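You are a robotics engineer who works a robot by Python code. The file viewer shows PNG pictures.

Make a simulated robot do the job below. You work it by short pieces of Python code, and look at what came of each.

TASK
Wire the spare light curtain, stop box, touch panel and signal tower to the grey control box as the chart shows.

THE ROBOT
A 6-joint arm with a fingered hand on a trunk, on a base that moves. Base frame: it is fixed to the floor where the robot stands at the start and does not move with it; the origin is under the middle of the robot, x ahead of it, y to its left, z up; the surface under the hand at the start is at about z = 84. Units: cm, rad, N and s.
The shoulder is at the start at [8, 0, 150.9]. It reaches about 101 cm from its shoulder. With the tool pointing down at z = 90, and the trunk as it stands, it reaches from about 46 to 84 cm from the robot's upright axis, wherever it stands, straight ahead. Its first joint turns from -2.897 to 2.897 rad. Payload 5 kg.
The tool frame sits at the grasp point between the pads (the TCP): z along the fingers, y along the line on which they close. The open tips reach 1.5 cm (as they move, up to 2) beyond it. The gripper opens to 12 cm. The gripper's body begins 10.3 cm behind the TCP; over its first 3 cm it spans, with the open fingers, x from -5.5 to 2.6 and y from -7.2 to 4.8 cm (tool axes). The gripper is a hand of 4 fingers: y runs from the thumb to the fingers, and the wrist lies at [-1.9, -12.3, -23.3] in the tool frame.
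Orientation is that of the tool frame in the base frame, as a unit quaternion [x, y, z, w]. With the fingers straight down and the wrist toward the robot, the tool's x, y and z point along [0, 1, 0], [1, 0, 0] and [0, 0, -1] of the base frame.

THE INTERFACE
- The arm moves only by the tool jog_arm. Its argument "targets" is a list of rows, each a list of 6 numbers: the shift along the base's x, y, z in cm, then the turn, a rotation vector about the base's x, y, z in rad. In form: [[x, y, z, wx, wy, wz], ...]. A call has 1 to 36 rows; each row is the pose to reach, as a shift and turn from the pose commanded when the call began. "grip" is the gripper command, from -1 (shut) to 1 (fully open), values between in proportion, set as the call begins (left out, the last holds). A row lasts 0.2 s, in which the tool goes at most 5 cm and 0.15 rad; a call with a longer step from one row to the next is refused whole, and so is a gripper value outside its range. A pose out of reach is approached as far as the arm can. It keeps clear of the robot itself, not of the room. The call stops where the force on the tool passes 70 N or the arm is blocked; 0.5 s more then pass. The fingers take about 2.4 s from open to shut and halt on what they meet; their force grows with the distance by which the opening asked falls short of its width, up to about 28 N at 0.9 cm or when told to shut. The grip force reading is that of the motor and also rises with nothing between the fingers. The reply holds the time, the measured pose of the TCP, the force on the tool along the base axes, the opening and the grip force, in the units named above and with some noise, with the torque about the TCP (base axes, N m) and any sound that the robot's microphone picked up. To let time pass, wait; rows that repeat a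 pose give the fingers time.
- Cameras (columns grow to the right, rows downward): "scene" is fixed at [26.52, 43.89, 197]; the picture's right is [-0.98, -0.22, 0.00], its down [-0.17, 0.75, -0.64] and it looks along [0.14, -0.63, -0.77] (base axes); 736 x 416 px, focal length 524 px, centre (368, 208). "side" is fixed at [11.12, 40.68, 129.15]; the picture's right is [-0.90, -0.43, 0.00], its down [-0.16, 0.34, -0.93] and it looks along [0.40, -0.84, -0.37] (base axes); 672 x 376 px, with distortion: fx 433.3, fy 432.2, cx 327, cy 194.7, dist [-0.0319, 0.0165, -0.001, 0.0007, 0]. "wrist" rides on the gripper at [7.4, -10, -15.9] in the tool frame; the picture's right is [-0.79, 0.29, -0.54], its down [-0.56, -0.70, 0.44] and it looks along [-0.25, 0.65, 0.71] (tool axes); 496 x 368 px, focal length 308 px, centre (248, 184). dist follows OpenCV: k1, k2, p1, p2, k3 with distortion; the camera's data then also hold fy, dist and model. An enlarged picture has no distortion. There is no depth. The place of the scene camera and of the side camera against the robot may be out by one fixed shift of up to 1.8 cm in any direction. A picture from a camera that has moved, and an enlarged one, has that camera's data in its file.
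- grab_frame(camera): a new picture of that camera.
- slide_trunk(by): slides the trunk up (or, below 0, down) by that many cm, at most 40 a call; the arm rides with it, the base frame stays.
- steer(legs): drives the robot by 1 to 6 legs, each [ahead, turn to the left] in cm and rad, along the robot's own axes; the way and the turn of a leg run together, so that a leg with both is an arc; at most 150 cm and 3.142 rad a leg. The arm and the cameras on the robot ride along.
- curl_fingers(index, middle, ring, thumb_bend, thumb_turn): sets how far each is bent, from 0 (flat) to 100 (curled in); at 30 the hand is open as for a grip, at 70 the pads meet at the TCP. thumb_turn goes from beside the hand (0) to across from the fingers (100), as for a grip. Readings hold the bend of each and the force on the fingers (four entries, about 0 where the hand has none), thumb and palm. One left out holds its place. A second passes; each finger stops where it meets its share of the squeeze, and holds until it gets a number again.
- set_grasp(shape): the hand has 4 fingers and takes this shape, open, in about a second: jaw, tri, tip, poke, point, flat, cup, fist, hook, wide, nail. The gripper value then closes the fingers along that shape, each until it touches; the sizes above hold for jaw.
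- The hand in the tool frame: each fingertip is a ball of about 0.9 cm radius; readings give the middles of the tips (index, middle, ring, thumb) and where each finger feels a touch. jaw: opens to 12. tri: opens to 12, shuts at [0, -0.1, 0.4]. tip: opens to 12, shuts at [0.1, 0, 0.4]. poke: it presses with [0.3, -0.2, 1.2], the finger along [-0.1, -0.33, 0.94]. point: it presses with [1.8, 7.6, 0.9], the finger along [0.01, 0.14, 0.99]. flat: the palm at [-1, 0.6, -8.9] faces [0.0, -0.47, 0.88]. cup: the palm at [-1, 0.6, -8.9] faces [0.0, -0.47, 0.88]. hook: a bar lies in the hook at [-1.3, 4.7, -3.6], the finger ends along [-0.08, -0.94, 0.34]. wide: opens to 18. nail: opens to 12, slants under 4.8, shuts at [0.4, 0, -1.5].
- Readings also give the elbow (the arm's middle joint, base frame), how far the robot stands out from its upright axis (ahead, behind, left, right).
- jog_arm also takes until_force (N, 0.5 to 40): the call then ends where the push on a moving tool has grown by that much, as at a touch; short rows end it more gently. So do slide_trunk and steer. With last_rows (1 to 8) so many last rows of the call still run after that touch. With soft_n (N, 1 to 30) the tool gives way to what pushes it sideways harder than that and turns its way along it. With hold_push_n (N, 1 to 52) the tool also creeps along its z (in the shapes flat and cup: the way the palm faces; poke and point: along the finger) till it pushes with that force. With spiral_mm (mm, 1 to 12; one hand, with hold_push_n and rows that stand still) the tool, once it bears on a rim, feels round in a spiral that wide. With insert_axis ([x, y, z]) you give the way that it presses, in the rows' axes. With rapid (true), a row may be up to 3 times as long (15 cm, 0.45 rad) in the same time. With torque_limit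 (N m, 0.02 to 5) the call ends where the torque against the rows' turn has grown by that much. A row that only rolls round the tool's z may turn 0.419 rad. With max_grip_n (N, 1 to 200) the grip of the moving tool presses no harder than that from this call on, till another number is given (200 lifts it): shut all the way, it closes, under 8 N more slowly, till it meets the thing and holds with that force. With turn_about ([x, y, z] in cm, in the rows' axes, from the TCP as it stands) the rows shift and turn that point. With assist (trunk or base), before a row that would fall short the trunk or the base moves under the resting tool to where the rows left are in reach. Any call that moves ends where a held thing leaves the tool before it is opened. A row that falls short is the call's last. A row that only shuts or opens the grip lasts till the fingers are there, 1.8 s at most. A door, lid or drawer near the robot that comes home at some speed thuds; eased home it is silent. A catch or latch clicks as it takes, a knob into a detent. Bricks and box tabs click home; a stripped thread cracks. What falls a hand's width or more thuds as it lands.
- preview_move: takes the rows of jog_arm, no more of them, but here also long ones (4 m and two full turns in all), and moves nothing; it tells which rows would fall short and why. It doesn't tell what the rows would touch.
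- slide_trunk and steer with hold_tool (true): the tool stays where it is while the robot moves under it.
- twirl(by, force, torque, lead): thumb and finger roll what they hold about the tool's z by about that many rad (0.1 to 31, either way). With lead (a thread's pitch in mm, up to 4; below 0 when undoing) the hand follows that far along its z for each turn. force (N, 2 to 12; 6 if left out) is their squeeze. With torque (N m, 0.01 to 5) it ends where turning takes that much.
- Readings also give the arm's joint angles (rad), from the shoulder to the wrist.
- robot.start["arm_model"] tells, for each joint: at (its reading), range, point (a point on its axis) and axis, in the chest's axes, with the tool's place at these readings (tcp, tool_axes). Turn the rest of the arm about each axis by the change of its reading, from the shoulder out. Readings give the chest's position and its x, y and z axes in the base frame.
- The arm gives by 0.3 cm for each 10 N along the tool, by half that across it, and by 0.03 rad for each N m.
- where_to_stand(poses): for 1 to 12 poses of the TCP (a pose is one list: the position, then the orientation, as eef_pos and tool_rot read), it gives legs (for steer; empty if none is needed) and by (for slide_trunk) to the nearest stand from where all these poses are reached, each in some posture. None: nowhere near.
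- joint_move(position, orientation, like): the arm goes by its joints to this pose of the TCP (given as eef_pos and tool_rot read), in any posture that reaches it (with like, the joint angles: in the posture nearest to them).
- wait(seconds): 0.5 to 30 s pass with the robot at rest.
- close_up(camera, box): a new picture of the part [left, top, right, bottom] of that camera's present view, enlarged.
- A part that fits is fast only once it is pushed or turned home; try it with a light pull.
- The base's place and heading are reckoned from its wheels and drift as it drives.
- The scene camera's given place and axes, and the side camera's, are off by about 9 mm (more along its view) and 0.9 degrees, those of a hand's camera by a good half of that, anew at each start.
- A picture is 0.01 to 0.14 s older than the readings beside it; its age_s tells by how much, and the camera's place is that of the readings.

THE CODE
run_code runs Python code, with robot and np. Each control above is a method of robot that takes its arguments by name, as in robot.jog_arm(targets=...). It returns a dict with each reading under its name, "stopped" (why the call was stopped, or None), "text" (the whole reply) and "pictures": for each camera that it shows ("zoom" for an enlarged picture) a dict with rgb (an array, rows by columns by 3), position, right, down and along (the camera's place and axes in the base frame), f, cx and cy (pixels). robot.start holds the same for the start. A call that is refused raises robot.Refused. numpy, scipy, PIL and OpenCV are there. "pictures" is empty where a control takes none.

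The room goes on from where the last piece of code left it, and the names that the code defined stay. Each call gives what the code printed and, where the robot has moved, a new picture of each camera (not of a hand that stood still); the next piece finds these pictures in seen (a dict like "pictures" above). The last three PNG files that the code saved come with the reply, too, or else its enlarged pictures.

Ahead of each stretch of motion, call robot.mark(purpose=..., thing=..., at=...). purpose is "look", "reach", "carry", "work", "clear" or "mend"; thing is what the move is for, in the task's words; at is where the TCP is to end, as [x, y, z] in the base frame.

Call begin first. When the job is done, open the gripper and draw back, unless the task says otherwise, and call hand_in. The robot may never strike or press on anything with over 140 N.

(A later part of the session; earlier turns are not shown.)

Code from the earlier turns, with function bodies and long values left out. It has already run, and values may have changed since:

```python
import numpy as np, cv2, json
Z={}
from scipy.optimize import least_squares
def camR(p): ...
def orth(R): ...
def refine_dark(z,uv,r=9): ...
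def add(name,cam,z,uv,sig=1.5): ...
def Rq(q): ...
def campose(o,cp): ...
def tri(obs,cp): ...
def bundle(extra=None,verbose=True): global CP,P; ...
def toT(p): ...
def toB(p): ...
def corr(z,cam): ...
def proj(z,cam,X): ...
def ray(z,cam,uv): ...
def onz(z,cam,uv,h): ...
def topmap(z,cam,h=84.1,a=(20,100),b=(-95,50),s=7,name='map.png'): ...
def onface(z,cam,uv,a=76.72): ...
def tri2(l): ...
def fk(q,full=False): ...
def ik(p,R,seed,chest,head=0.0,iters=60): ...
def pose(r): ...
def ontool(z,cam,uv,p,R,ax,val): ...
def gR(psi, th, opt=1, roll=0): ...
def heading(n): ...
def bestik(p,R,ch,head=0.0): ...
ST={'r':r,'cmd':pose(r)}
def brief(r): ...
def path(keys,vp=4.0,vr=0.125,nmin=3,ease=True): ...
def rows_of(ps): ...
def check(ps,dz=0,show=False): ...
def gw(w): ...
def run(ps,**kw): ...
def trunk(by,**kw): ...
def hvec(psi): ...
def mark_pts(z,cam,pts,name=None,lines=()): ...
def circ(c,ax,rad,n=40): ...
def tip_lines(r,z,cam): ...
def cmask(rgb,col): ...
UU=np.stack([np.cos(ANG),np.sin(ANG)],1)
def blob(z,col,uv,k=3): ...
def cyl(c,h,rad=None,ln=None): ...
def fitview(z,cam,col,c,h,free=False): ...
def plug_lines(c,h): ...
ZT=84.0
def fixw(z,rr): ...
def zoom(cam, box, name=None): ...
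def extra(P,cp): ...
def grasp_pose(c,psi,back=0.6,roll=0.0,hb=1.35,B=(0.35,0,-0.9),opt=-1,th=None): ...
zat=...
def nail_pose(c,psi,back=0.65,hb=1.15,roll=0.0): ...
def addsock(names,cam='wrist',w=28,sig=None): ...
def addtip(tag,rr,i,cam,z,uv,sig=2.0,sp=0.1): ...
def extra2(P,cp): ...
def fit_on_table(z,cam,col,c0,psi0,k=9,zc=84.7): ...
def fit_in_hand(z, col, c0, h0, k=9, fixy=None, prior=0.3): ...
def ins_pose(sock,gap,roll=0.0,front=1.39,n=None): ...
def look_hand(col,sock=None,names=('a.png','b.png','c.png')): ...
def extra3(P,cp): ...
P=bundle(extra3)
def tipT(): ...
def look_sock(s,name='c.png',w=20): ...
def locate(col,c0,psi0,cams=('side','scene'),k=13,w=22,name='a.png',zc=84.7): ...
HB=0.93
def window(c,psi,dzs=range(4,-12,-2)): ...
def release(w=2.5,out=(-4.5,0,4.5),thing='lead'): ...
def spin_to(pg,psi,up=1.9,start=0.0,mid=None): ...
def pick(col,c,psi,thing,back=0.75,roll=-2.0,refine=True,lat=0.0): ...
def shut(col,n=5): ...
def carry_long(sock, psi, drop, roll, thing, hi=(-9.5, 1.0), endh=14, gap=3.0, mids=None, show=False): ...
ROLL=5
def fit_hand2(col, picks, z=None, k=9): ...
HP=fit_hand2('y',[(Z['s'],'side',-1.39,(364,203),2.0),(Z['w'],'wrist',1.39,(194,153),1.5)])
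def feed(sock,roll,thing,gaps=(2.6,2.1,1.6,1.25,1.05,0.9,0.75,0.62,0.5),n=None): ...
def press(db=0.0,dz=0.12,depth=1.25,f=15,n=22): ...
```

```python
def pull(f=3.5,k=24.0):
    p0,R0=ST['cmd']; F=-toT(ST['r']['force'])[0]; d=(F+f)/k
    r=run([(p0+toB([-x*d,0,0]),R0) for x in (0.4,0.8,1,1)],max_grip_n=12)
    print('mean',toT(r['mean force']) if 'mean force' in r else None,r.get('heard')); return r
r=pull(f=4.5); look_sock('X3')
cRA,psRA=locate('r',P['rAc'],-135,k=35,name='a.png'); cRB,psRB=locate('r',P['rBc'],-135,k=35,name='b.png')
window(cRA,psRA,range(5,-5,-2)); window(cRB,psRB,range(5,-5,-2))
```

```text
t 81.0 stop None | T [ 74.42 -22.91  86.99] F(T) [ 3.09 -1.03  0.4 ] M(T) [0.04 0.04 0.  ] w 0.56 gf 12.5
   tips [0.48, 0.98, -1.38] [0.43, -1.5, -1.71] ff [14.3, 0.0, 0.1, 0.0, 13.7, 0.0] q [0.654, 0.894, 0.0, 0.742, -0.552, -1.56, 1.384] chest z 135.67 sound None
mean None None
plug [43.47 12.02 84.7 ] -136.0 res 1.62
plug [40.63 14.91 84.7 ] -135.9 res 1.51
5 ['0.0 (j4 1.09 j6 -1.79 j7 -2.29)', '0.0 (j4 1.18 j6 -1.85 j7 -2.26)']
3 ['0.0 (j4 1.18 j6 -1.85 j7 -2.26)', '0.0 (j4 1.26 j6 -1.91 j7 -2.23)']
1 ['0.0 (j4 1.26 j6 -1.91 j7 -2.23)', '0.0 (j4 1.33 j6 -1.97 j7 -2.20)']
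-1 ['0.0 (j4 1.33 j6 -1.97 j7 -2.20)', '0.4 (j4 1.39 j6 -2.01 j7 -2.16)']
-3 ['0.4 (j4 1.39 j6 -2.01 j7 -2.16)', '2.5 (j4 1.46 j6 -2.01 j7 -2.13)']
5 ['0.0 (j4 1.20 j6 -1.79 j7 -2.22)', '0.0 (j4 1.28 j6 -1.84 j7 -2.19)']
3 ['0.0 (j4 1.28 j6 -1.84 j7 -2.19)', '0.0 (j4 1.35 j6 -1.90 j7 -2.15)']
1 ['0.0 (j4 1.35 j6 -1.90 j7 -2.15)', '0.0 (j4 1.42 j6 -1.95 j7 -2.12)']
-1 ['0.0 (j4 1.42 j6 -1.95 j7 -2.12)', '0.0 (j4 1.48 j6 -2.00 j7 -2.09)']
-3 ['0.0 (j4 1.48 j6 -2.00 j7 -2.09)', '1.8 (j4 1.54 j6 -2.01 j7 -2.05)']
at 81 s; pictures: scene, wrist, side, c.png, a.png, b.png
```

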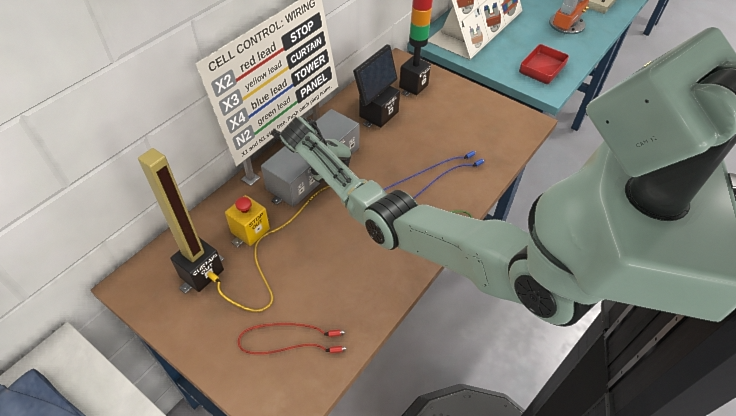

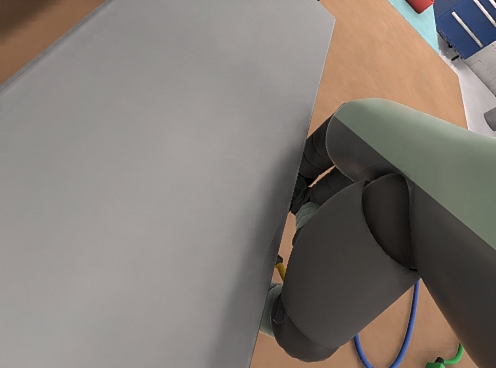

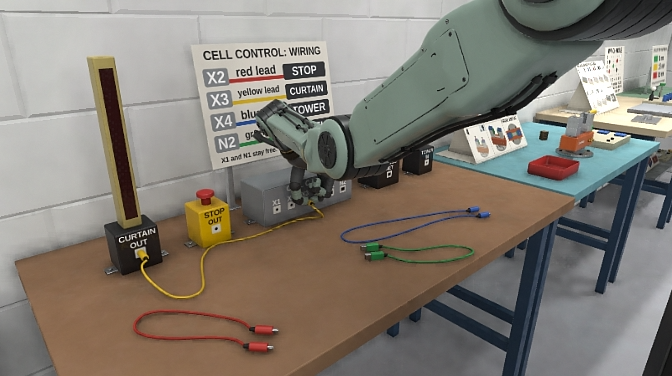

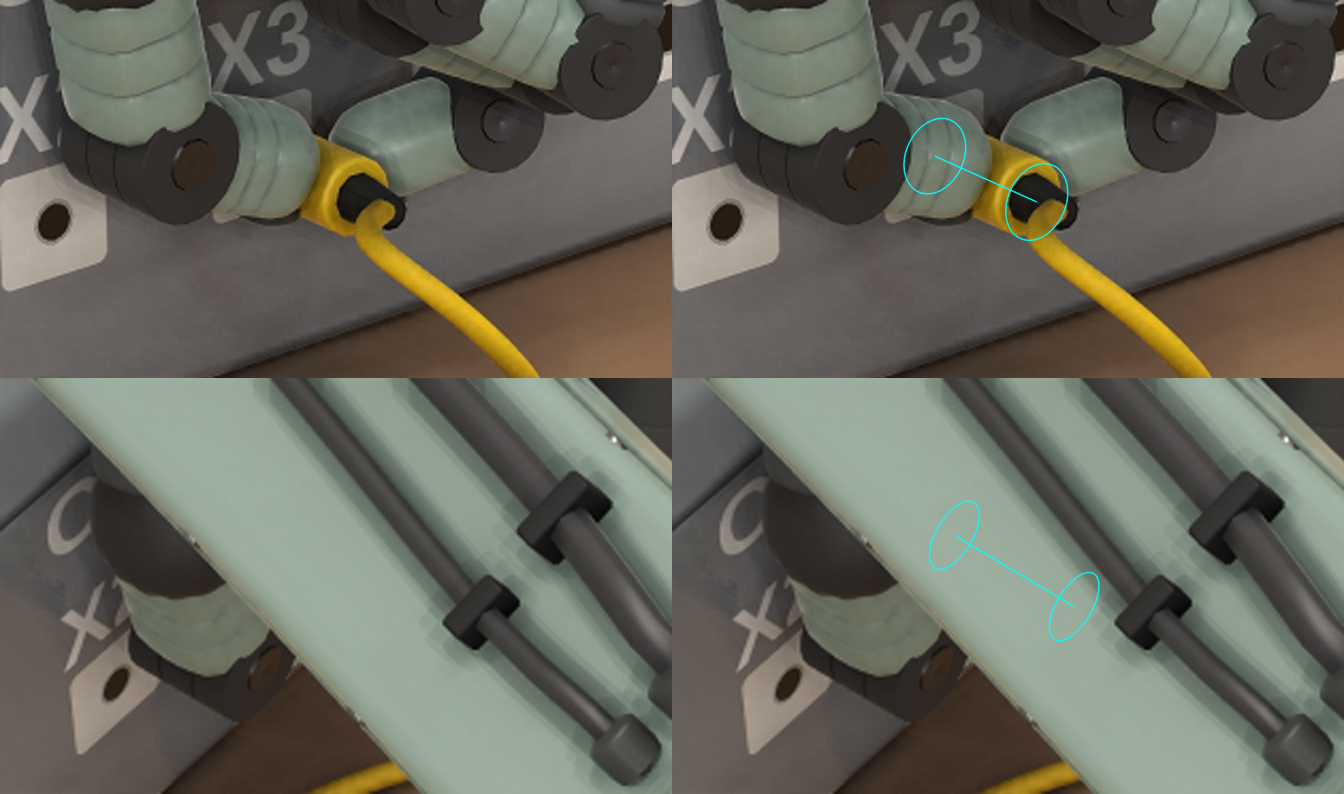

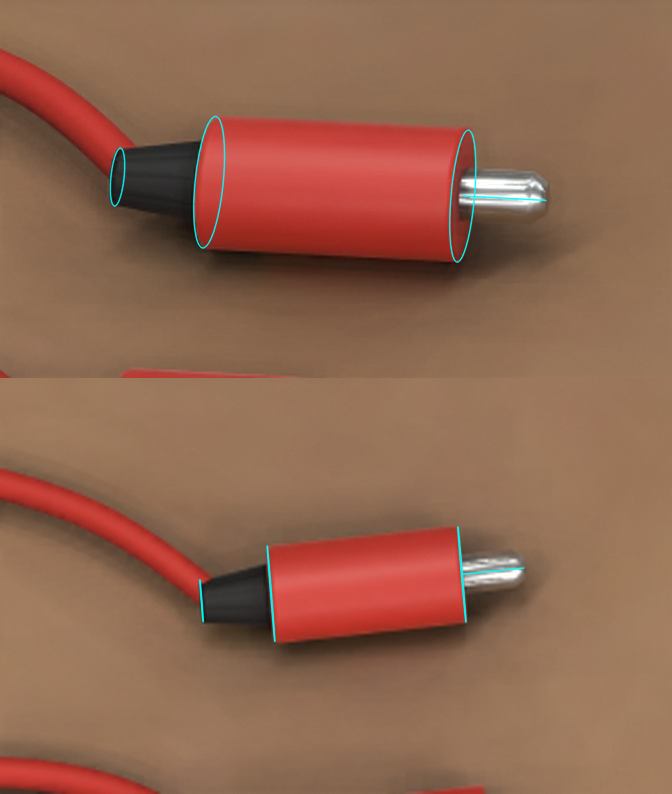

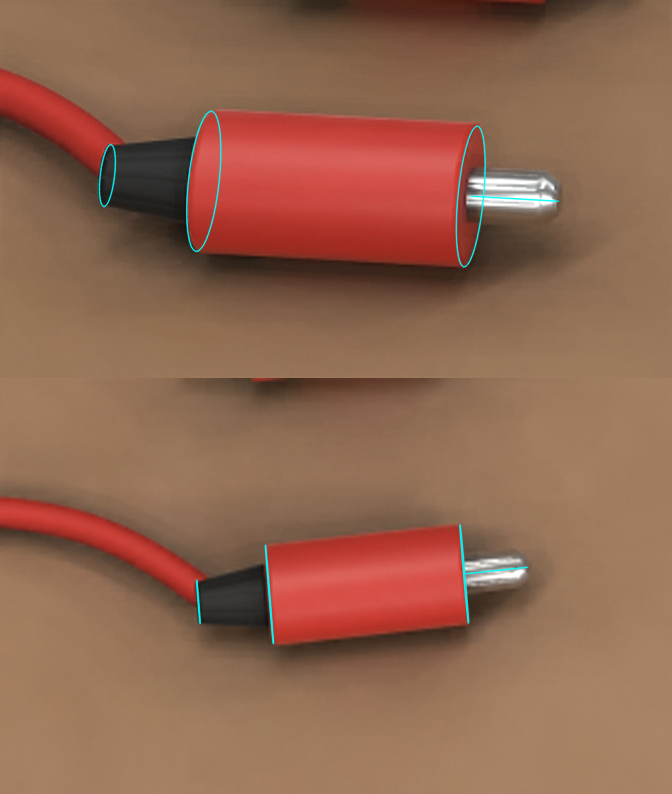

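```python
r=release(thing='yellow lead',out=(-4.5,0,3.5))
pg,Rg=nail_pose(cRA,psRA,back=0.75,hb=HB)
robot.mark(purpose='reach',thing='red lead',at=pg.tolist())
r=trunk(18)
ps=spin_to(pg-Rg[:,1]*1.35,psRA,up=4.0)
if check(ps)<0.3:
    r=run(ps,grip=gw(5.2))
    Z['w']=zoom('wrist',[130,130,370,340]); im=mark_pts(Z['w'],'wrist',[],'a.png',plug_lines(cRA,hvec(psRA))+plug_lines(cRB,hvec(psRB))+tip_lines(r,Z['w'],'wrist'))
    Z['s']=zat('side',cRA+[0,0,3],60); mark_pts(Z['s'],'side',[],'b.png',tip_lines(r,Z['s'],'side'))
    p,R=pose(r); print(R.T@(cRA-p),R.T@(cRB-p))
else: check(ps,show=True)
look_sock('X3')
```

```text
t 83.5 stop None | T [ 69.65 -22.95  90.37] F(T) [-0.62  0.16  0.1 ] M(T) [0.01 0.   0.  ] w 2.61 gf 0.1
   tips [0.4, 2.2, -1.45] [0.32, -2.32, -1.63] ff [0.0, 0.1, 0.1, 0.0, 0.1, 0.0] q [0.672, 0.738, 0.0, 1.143, -0.564, -1.761, 1.239] chest z 135.67 sound None
t 86.3 stop None | T [ 69.67 -22.93 108.43] F(T) [ 0.46  0.2  -0.3 ] M(T) [-0.02  0.01  0.01] w 2.61 gf 0.1
   tips [0.4, 2.2, -1.45] [0.32, -2.32, -1.63] ff [0.0, 0.0, 0.1, 0.0, 0.0, 0.0] q [0.672, 0.742, 0.0, 1.141, -0.564, -1.765, 1.237] chest z 153.44 sound None
rows 32 ik worst 0.0 q end [ 0.4   0.25  0.    1.31  0.5  -1.98 -2.21] min [ 0.4  -0.08  0.    1.19 -0.56 -1.98 -2.21] max [ 0.67  0.71  0.    2.03  0.65 -1.38  1.19]
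t 93.1 stop None | T [45.13 11.96 87.34] F(T) [0.38 0.39 0.  ] M(T) [ 0.01  0.01 -0.02] w 5.1 gf 0.0
   tips [0.16, 3.48, -1.28] [0.24, -3.61, -1.29] ff [0.0, 0.0, 0.0, 0.1, 0.0, 0.1] q [0.396, 0.25, 0.0, 1.312, 0.504, -1.981, -2.211] chest z 153.45 sound None
[1.14 1.2  2.64] [1.18 5.25 2.64]
at 93 s; pictures: scene, wrist, side, a.png, b.png, c.png
```

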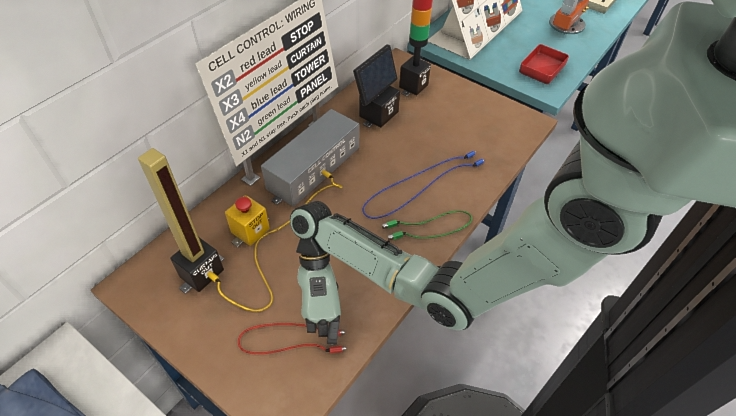

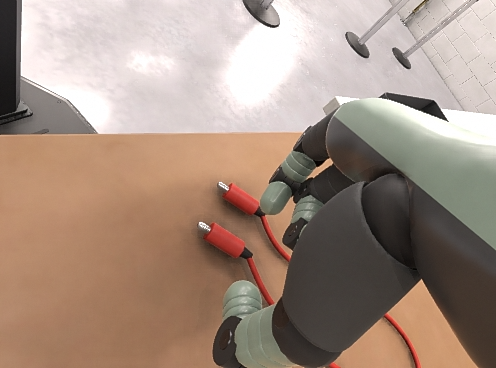

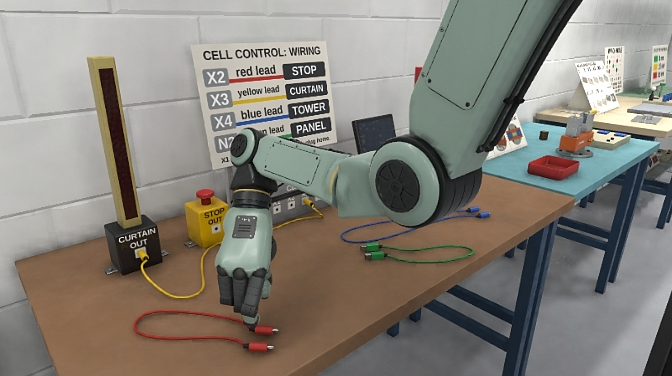

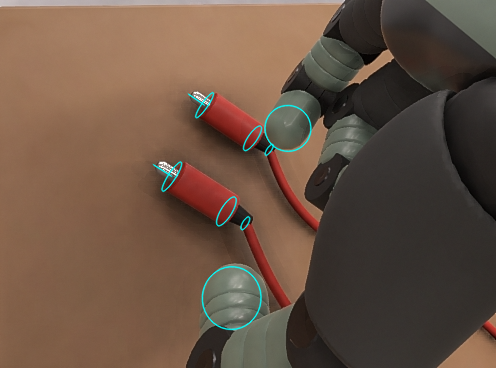

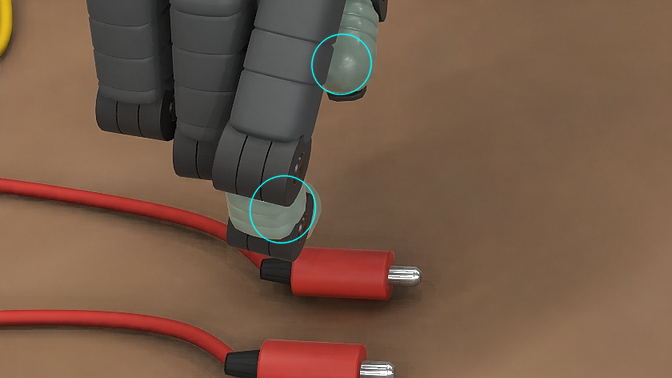

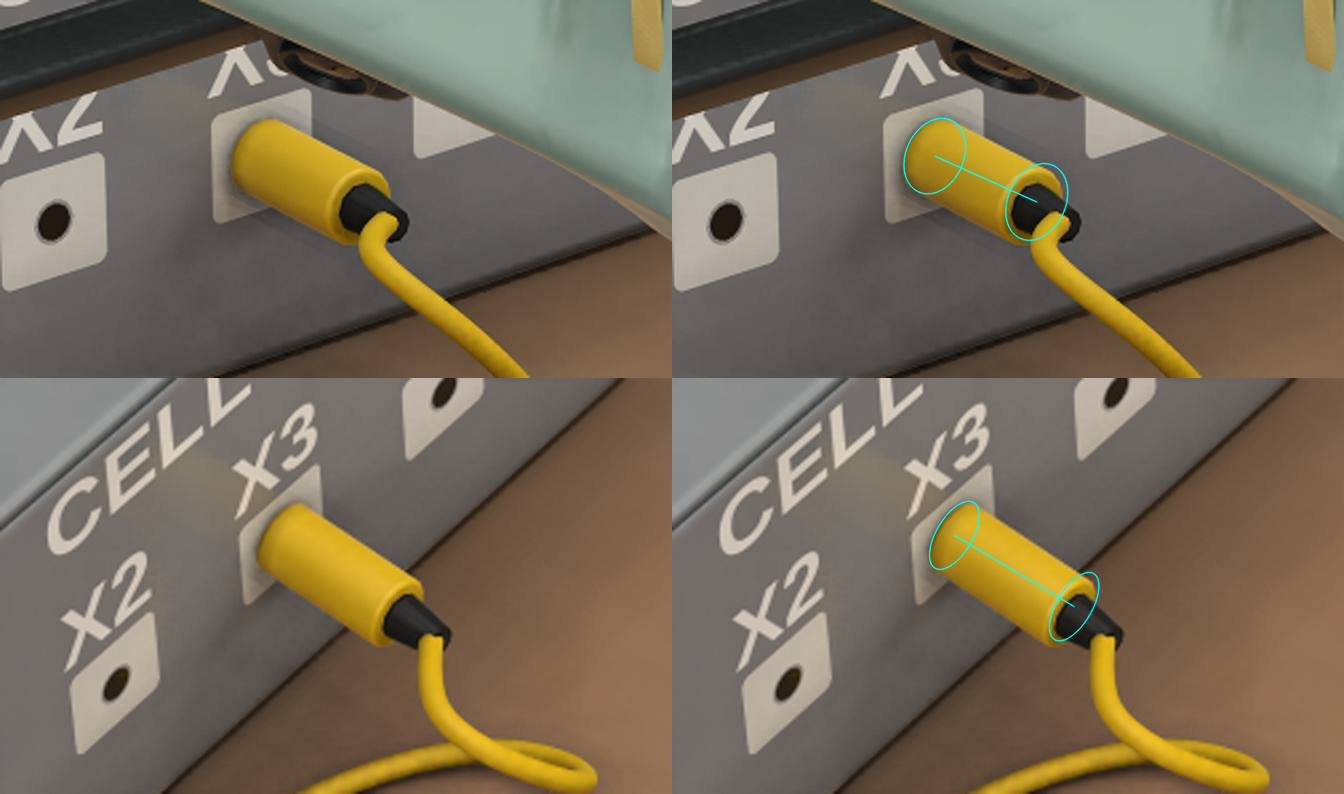

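```python
def nudge(c,psi,thing,push=1.9,first_rows=3):
    pg,Rg=nail_pose(c,psi,back=0.35,hb=HB); y=Rg[:,1]; base=pg.copy(); base[2]=ZT+1.1+0.45
    off=2.03-4.5-0.1
    robot.mark(purpose='reach',thing=thing,at=nail_pose(c,psi,back=0.75,hb=HB)[0].tolist())
    p0,R0=ST['cmd']; top=base+y*off+[0,0,1.6]
    ps=[(p0+(top-p0)*f,Rg) for f in np.linspace(0,1,first_rows+1)[1:]] if first_rows else []
    ps+=[(base+y*off+[0,0,d],Rg) for d in (1.0,0.4,0.05)]+[(base+y*(off+d),Rg) for d in np.linspace(0.3,push,5)]
    return run(ps,grip=gw(7.3),until_force=4)
r=nudge(cRA,psRA,'red lead')
p,R=pose(r)
Z['w']=zoom('wrist',[130,100,370,340]); im=mark_pts(Z['w'],'wrist',[],'a.png',plug_lines(cRA,hvec(psRA))+plug_lines(cRB,hvec(psRB))+tip_lines(r,Z['w'],'wrist'))
Z['s']=zat('side',cRB+[0,0,1],60); mark_pts(Z['s'],'side',[],'b.png',tip_lines(r,Z['s'],'side')+plug_lines(cRB,hvec(psRB)));
```

```text
t 95.7 stop None | T [44.36 12.18 85.74] F(T) [-0.07  0.41 -0.7 ] M(T) [-0.01  0.02  0.04] w 7.22 gf 0.0
   tips [0.0, 4.5, 0.49] [0.04, -4.67, 0.35] ff [0.1, 0.1, 0.0, 0.0, 0.0, 0.1] q [0.389, 0.234, 0.0, 1.283, 0.497, -1.937, -2.229] chest z 153.45 sound None
at 96 s; pictures: scene, wrist, side, a.png, b.png
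```

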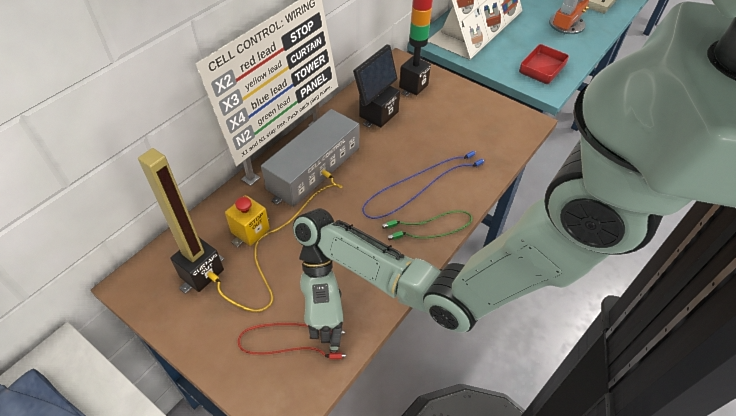

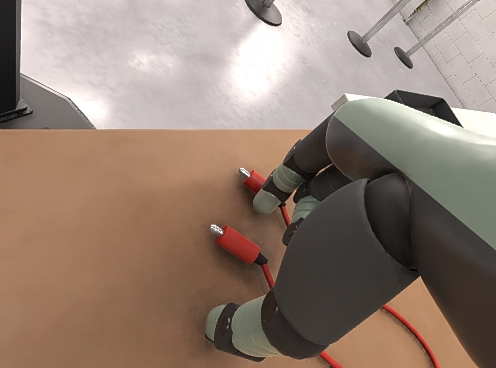

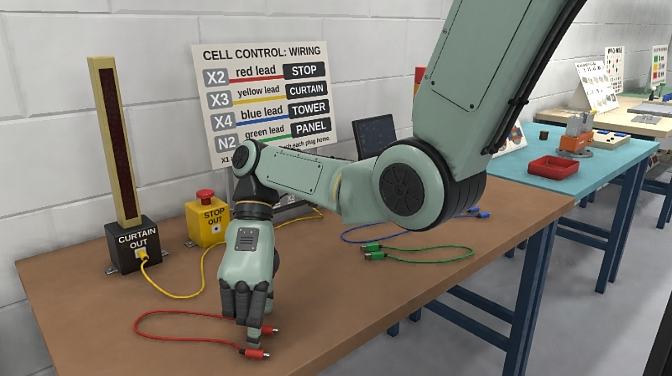

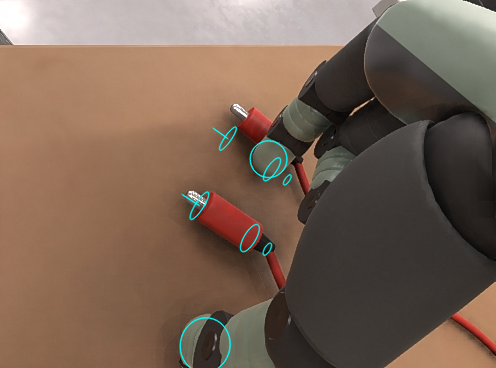

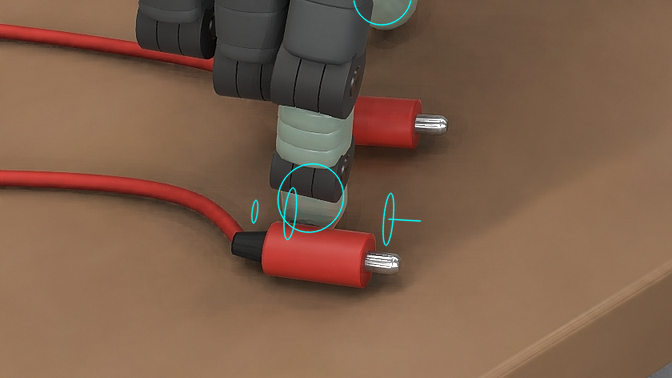

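```python
def pick_after_nudge(c,psi,back=0.8,roll=-2.0,lat=-0.1):
    pg,Rg=nail_pose(c,psi,back=back,hb=HB,roll=roll); pg=pg+Rg[:,1]*lat; p0,R0=ST['cmd']; top=pg.copy(); top[2]=p0[2]
    ps=[(p0+(top-p0)*f+[0,0,z],Rg) for f,z in ((0.25,0.1),(0.55,0.1),(0.85,0),(1,-0.2))]
    ps+=[(pg+[0,0,d],Rg) for d in (1.5,1.0,0.55,0.25,0.05,-0.1,-0.22,-0.34,-0.46)]
    r=run(ps,grip=gw(2.3),until_force=3.0); print(r.get('touch'))
    p,R=pose(r); hs=[round((p+R@np.array(r['fingertips'][i]))[2]-ZT,2) for i in (0,3)]; print('ball heights',hs); return hs
hs=pick_after_nudge(cRA,psRA)
if max(hs)<1.15: c,h=shut('r')
else: 
    Z['w']=zoom('wrist',[170,170,350,330],'a.png'); zat('side',cRA,50,'b.png')
```

```text
t 98.7 stop stopped in row 12: the force on the tool changed by as much as was asked; the commanded pose now lies on the row's line, as far along as the tool got | T [44.23 12.86 83.39] F(T) [0.41 1.06 1.6 ] M(T) [-0.02  0.    0.01] w 2.3 gf 0.1
   tips [0.34, 2.17, -1.48] [0.28, -2.06, -1.73] ff [0.6, 0.0, 0.0, 0.1, 0.3, 0.0] q [0.384, 0.265, 0.0, 1.157, 0.508, -1.878, -2.26] chest z 153.45 sound None
[[0.94, 1.51, -0.6], None, None, [0.3, -2.12, -0.77]]
ball heights [np.float64(0.94), np.float64(1.06)]
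t 100.2 stop None | T [44.18 12.87 83.34] F(T) [-0.54 -1.01  1.5 ] M(T) [-0.03  0.04 -0.01] w 1.13 gf 5.3
   tips [0.46, 1.18, -1.6] [0.33, -1.68, -1.8] ff [3.4, 0.0, 0.1, 0.0, 3.1, 0.0] q [0.384, 0.267, 0.0, 1.154, 0.508, -1.874, -2.262] chest z 153.45 sound None
[[0.57, 0.52, -1.26], None, None, [0.3, -1.01, -1.39]]
in hand [ 1.13 -0.25 -1.52] [ 1.   -0.01  0.03] 0.44847708071167336
at 100 s; pictures: scene, wrist, side, a.png
```

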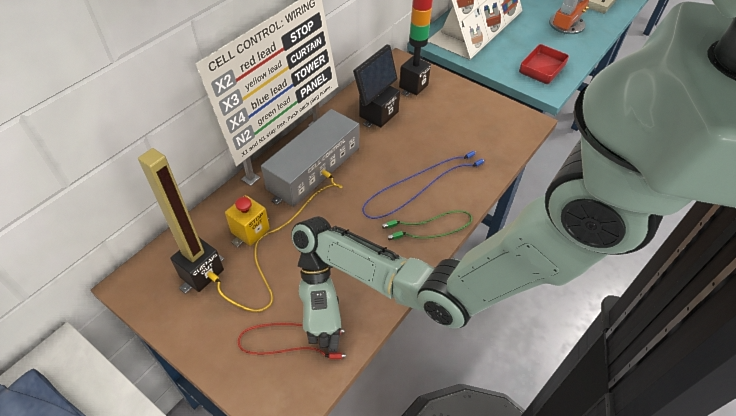

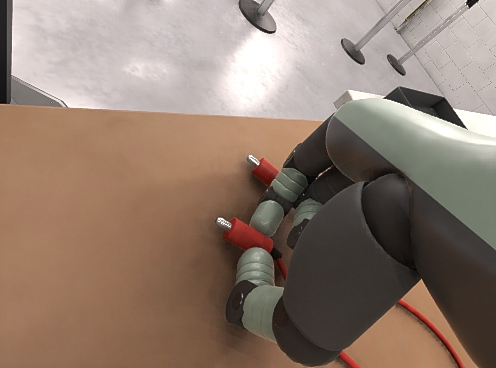

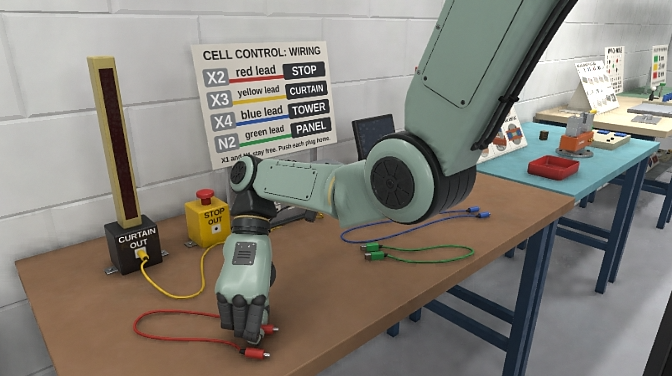

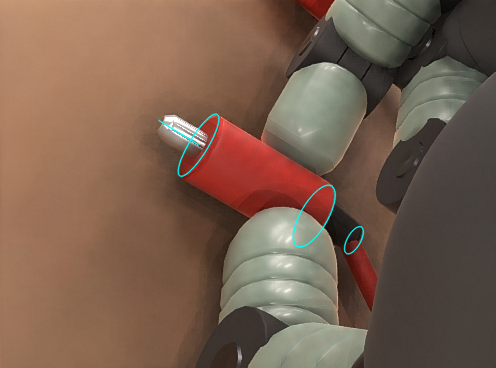

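```python
HP={'c':np.array([1.12,-0.25,-1.42]),'h':np.array([1.0,-0.05,-0.01])}; HP['h']/=np.linalg.norm(HP['h'])
Xb,e=tri2([(Z['c_cur'],'scene',(441,33)),(zoom('side',[180,180,240,214]),'side',(286,152))]); print('button top about',toT(Xb),e)
ROLL=10
r=carry_long('STOP',psRA,14,ROLL,'red lead')
look_hand('r',P['STOP'])
```

```text
button top about [80.61  2.66 95.42] [0.1, 0.2]
rows 29 ik worst 0.0 q end [ 0.28  0.49  0.    1.43 -0.48 -1.8   1.34] min [ 0.25 -0.15  0.    1.21 -0.48 -1.91 -2.24] max [ 0.51  0.49  0.    2.    0.65 -1.26  1.34]
home q [ 0.3   0.84  0.    0.75 -0.46 -1.68  1.7 ] 0.0
t 106.5 stop None | T [ 67.1    3.89 101.88] F(T) [ 1.12 -0.05  0.2 ] M(T) [ 0.04 -0.02 -0.01] w 0.77 gf 5.1
   tips [0.45, 1.03, -1.49] [0.21, -1.6, -1.62] ff [4.4, 0.1, 0.0, 0.0, 4.6, 0.0] q [0.278, 0.487, 0.0, 1.426, -0.48, -1.805, 1.339] chest z 153.45 sound None
t 108.8 stop None | T [67.03  3.79 88.07] F(T) [-0.56 -0.47  0.4 ] M(T) [ 0.04 -0.04  0.  ] w 0.74 gf 5.1
   tips [0.54, 1.23, -1.52] [0.21, -1.6, -1.62] ff [4.5, 0.0, 0.0, 0.1, 4.2, 0.0] q [0.279, 0.487, 0.0, 1.426, -0.482, -1.803, 1.337] chest z 139.49 sound None
rows 5 ik worst 0.0 q end [ 0.3   0.69  0.    1.02 -0.47 -1.79  1.65] min [ 0.28  0.51  0.    1.02 -0.48 -1.81  1.37] max [ 0.3   0.69  0.    1.39 -0.47 -1.79  1.65]
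t 110.2 stop None | T [71.17  3.01 86.63] F(T) [ 0.12 -0.27 -0.3 ] M(T) [ 0.01  0.03 -0.01] w 0.74 gf 5.2
   tips [0.54, 1.23, -1.52] [0.21, -1.6, -1.62] ff [4.4, 0.0, 0.1, 0.0, 4.1, 0.1] q [0.293, 0.695, 0.0, 1.019, -0.475, -1.794, 1.658] chest z 139.48 sound None
[[0.59, 0.52, -1.34], None, None, [0.35, -0.84, -1.45]]
at 110 s; pictures: scene, wrist, side, a.png, b.png, c.png
```

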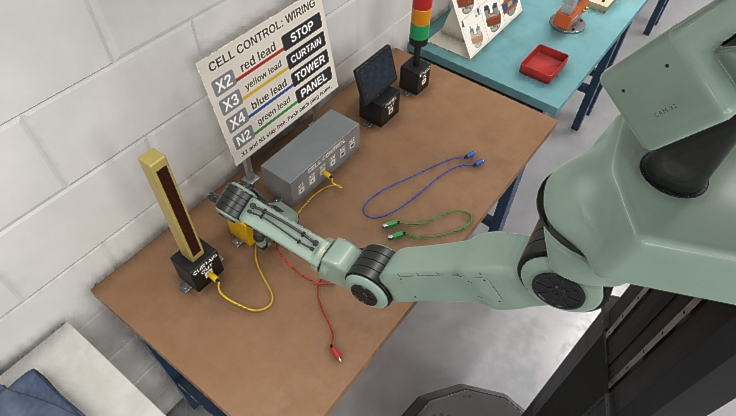

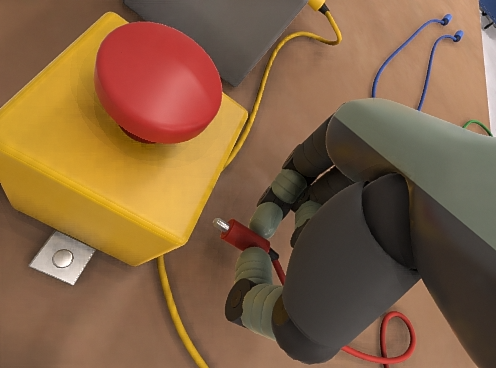

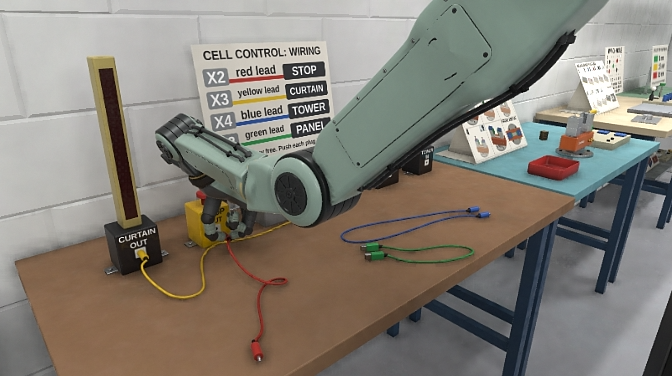

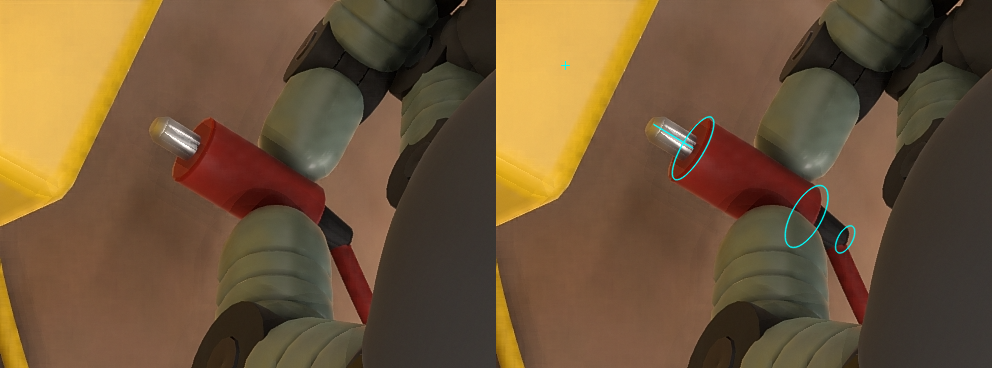

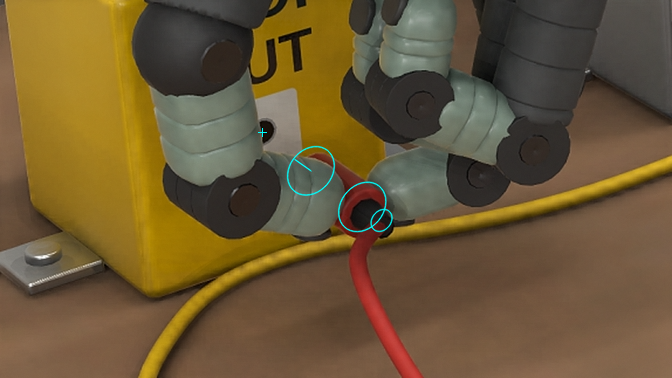

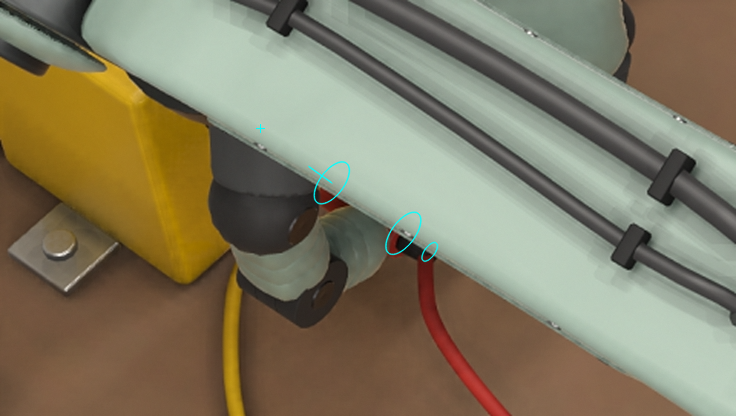

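```python
zw=zoom('wrist',[15,220,115,295],'b.png')
print(proj(zw,'wrist',tri2([(Z['s'],'side',(41,249)),(Z['c'],'scene',(59,243))])[0]))
u=refine_dark(Z['s'],(266,130),r=10); print(u)
HP=fit_hand2('r',[(Z['s'],'side',-1.39,(366,212),2.0),(Z['s'],'side',-2.3,(384,227),2.5),(Z['w'],'wrist',1.39,(194,151),1.5),(Z['w'],'wrist',2.36,(152,126),2)])
print('tip-socket',tipT()-toT(P['STOP']))
```

```text
[[242.32 197.5 ]]
(np.float64(266.79357798165137), np.float64(130.39449541284404))
in hand [ 1.07 -0.2  -1.24] [ 1.   -0.06 -0.01] cost 16.4
tip-socket [-1.99  0.12 -0.22]
at 110 s; pictures: b.png
```

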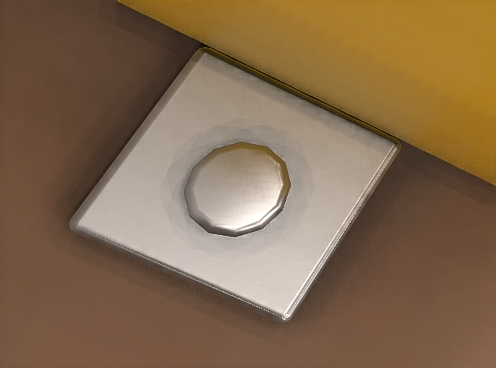

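```python
P['STOP']=P['STOP']+toB([0.05,-0.05,0.0])
r=feed('STOP',ROLL,'red lead'); look_sock('STOP')
```

```text
t 112.3 stop None | T [73.5   2.88 86.66] F(T) [-2.61 -0.29  0.5 ] M(T) [ 0.03 -0.01  0.01] w 0.74 gf 5.0
   tips [0.51, 1.23, -1.4] [0.31, -1.56, -1.73] ff [3.6, 0.0, 0.0, 0.0, 3.4, 0.1] q [0.298, 0.789, 0.0, 0.843, -0.468, -1.723, 1.698] chest z 139.48 sound None
tip-socket [ 0.28  0.03 -0.2 ] None
at 112 s; pictures: scene, wrist, side, c.png
```

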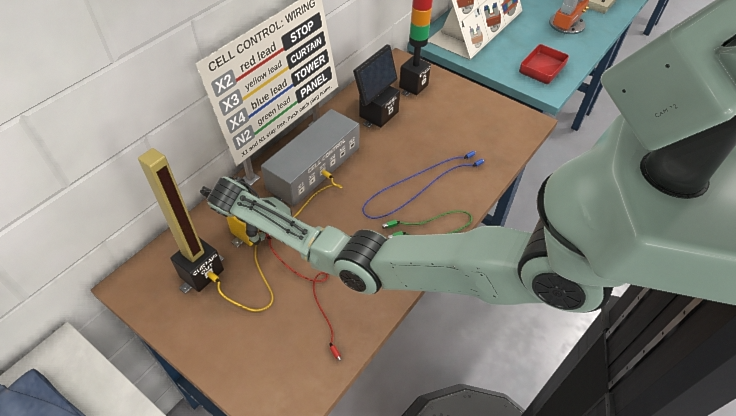

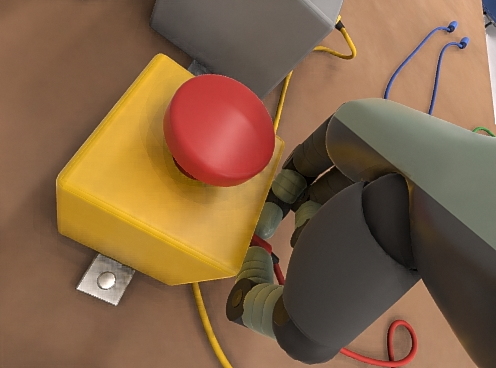

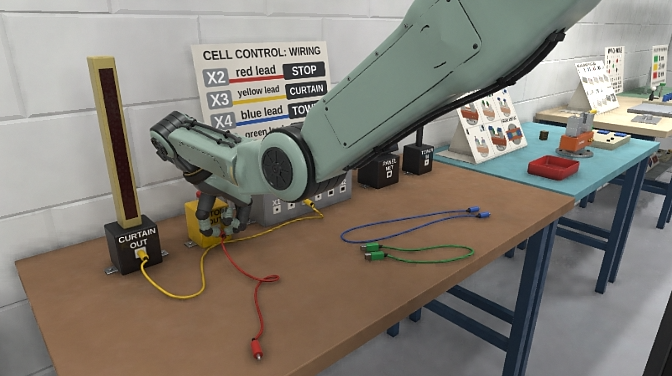

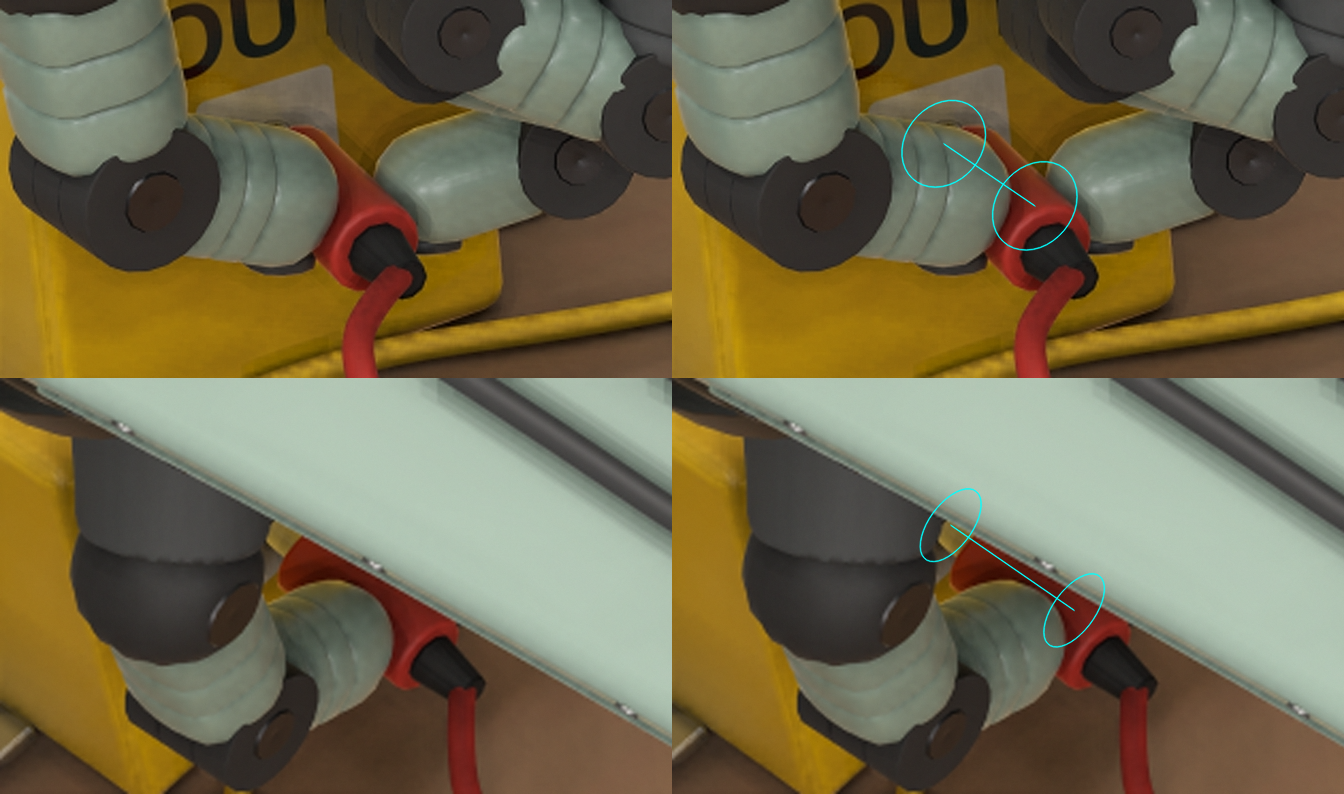

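```python
def plug_vs_sock(s,picks):
    # picks: (zoom,cam,axial place from the body's centre,uv)
    def g(x): h=toB([1,x[3],x[4]]); return P[s]+toB(x[:3]),h/np.linalg.norm(h)
    def f(x):
        c,h=g(x); return np.r_[np.concatenate([(proj(z,cam,c+a*h)[0]-uv)/2.5 for z,cam,a,uv in picks]),x[3]/0.1,x[4]/0.1]
    so=least_squares(f,[-2,0,0,0,0]); c,h=g(so.x)
    print('tip',toT(c+2.36*h-P[s]),'front',toT(c+1.39*h-P[s]),'rear',toT(c-1.39*h-P[s]),'cost',round(so.cost,1)); return c,h
plug_vs_sock('STOP',[(Z['s2'],'side',-1.39,(376,247)),(Z['c2'],'scene',-1.39,(425,275)),(Z['s2'],'side',-2.33,(406,277)),(Z['c2'],'scene',-2.33,(466,305)),(Z['c2'],'scene',1.39,(309,182))])
print(toT(ST['cmd'][0]),toT(pose(ST['r'])[0]))
```

```text
tip [ 0.33 -0.   -0.33] front [-0.63  0.04 -0.35] rear [-3.41  0.18 -0.42] cost 2.0
[73.68  2.85 86.86] [73.5   2.88 86.66]
at 112 s; pictures: none, as the robot has not moved
```

```python
p0,R0=ST['cmd']
r=run([(p0+toB([0.02*i,-0.04*i,0.12*i]),R0) for i in (1,2,3)])
print('tip-socket',tipT()-toT(P['STOP'])); look_sock('STOP')
p,R=pose(r); Z['w']=zoom('wrist',[225,205,308,290]); mark_pts(Z['w'],'wrist',[],'a.png',plug_lines(p+R@HP['c'],R@HP['h']));
```

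```text
t 113.2 stop None | T [73.73  2.71 87.26] F(T) [-1.54  0.52 -0.2 ] M(T) [ 0.02 -0.01  0.07] w 0.74 gf 4.9
   tips [0.51, 1.23, -1.4] [0.31, -1.56, -1.73] ff [3.3, 0.0, 0.1, 0.0, 3.2, 0.1] q [0.302, 0.791, 0.0, 0.853, -0.469, -1.733, 1.689] chest z 139.48 sound None
tip-socket [ 0.51 -0.14  0.4 ]
at 113 s; pictures: scene, wrist, side, c.png, a.png
```

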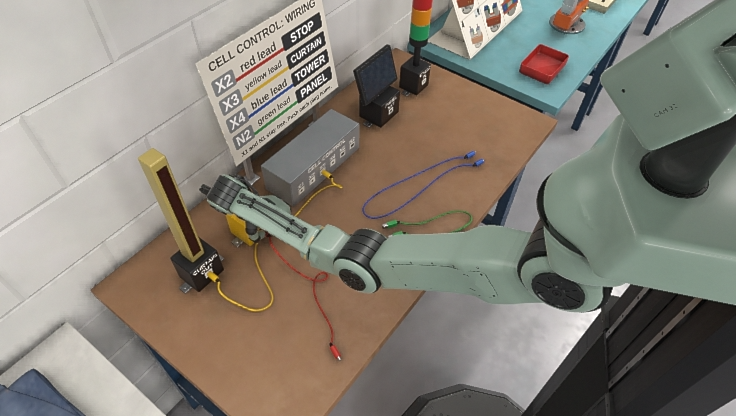

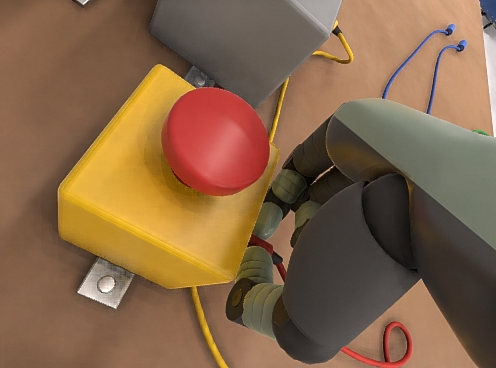

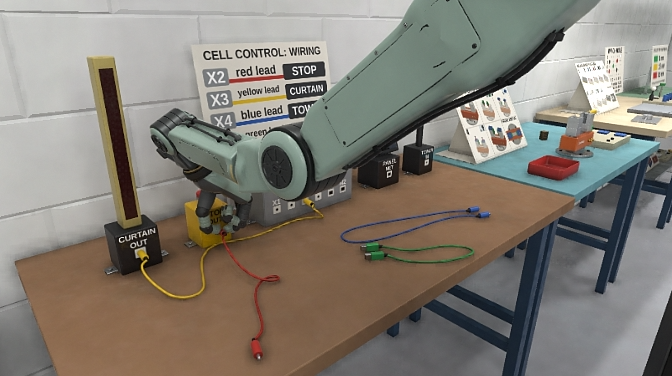

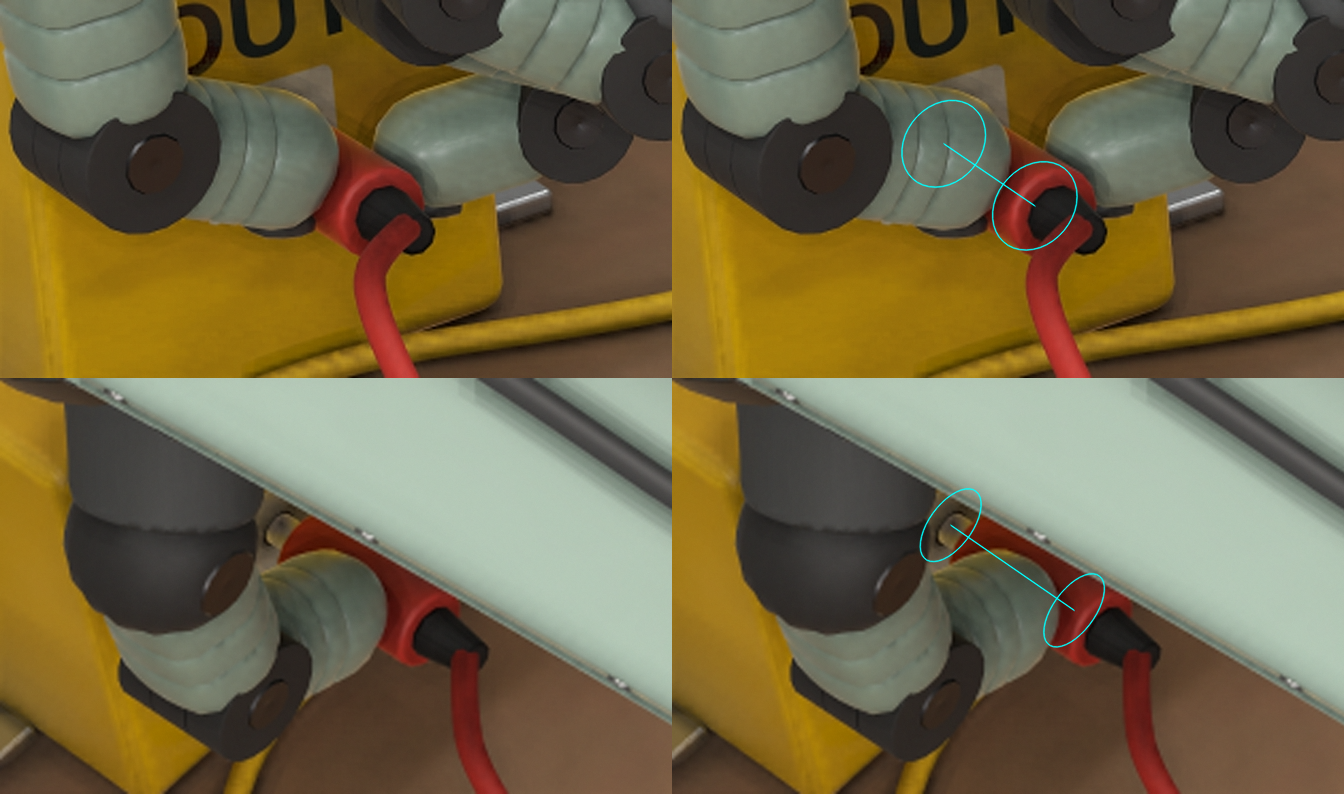

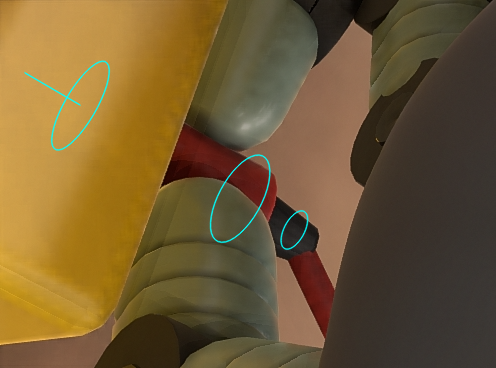

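```python
r=press(db=0.05,dz=0.0,depth=1.25); print('tip-socket',tipT()-toT(P['STOP'])); look_sock('STOP')
```

```text
t 115.7 stop None | T [74.67  2.8  87.1 ] F(T) [-10.07  -0.98   1.3 ] M(T) [ 0.03 -0.11 -0.04] w 0.42 gf 21.9
   tips [0.47, 1.15, -1.4] [0.11, -1.34, -1.75] ff [21.6, 0.1, 0.0, 0.0, 20.2, 0.0] q [0.302, 0.84, 0.0, 0.756, -0.466, -1.689, 1.714] chest z 139.46 sound None
heard snap [[0.3, 0.54, -0.97], None, None, [0.09, -0.72, -1.14]]
tip-socket [ 1.45 -0.06  0.24]
at 116 s; pictures: scene, wrist, side, c.png
```

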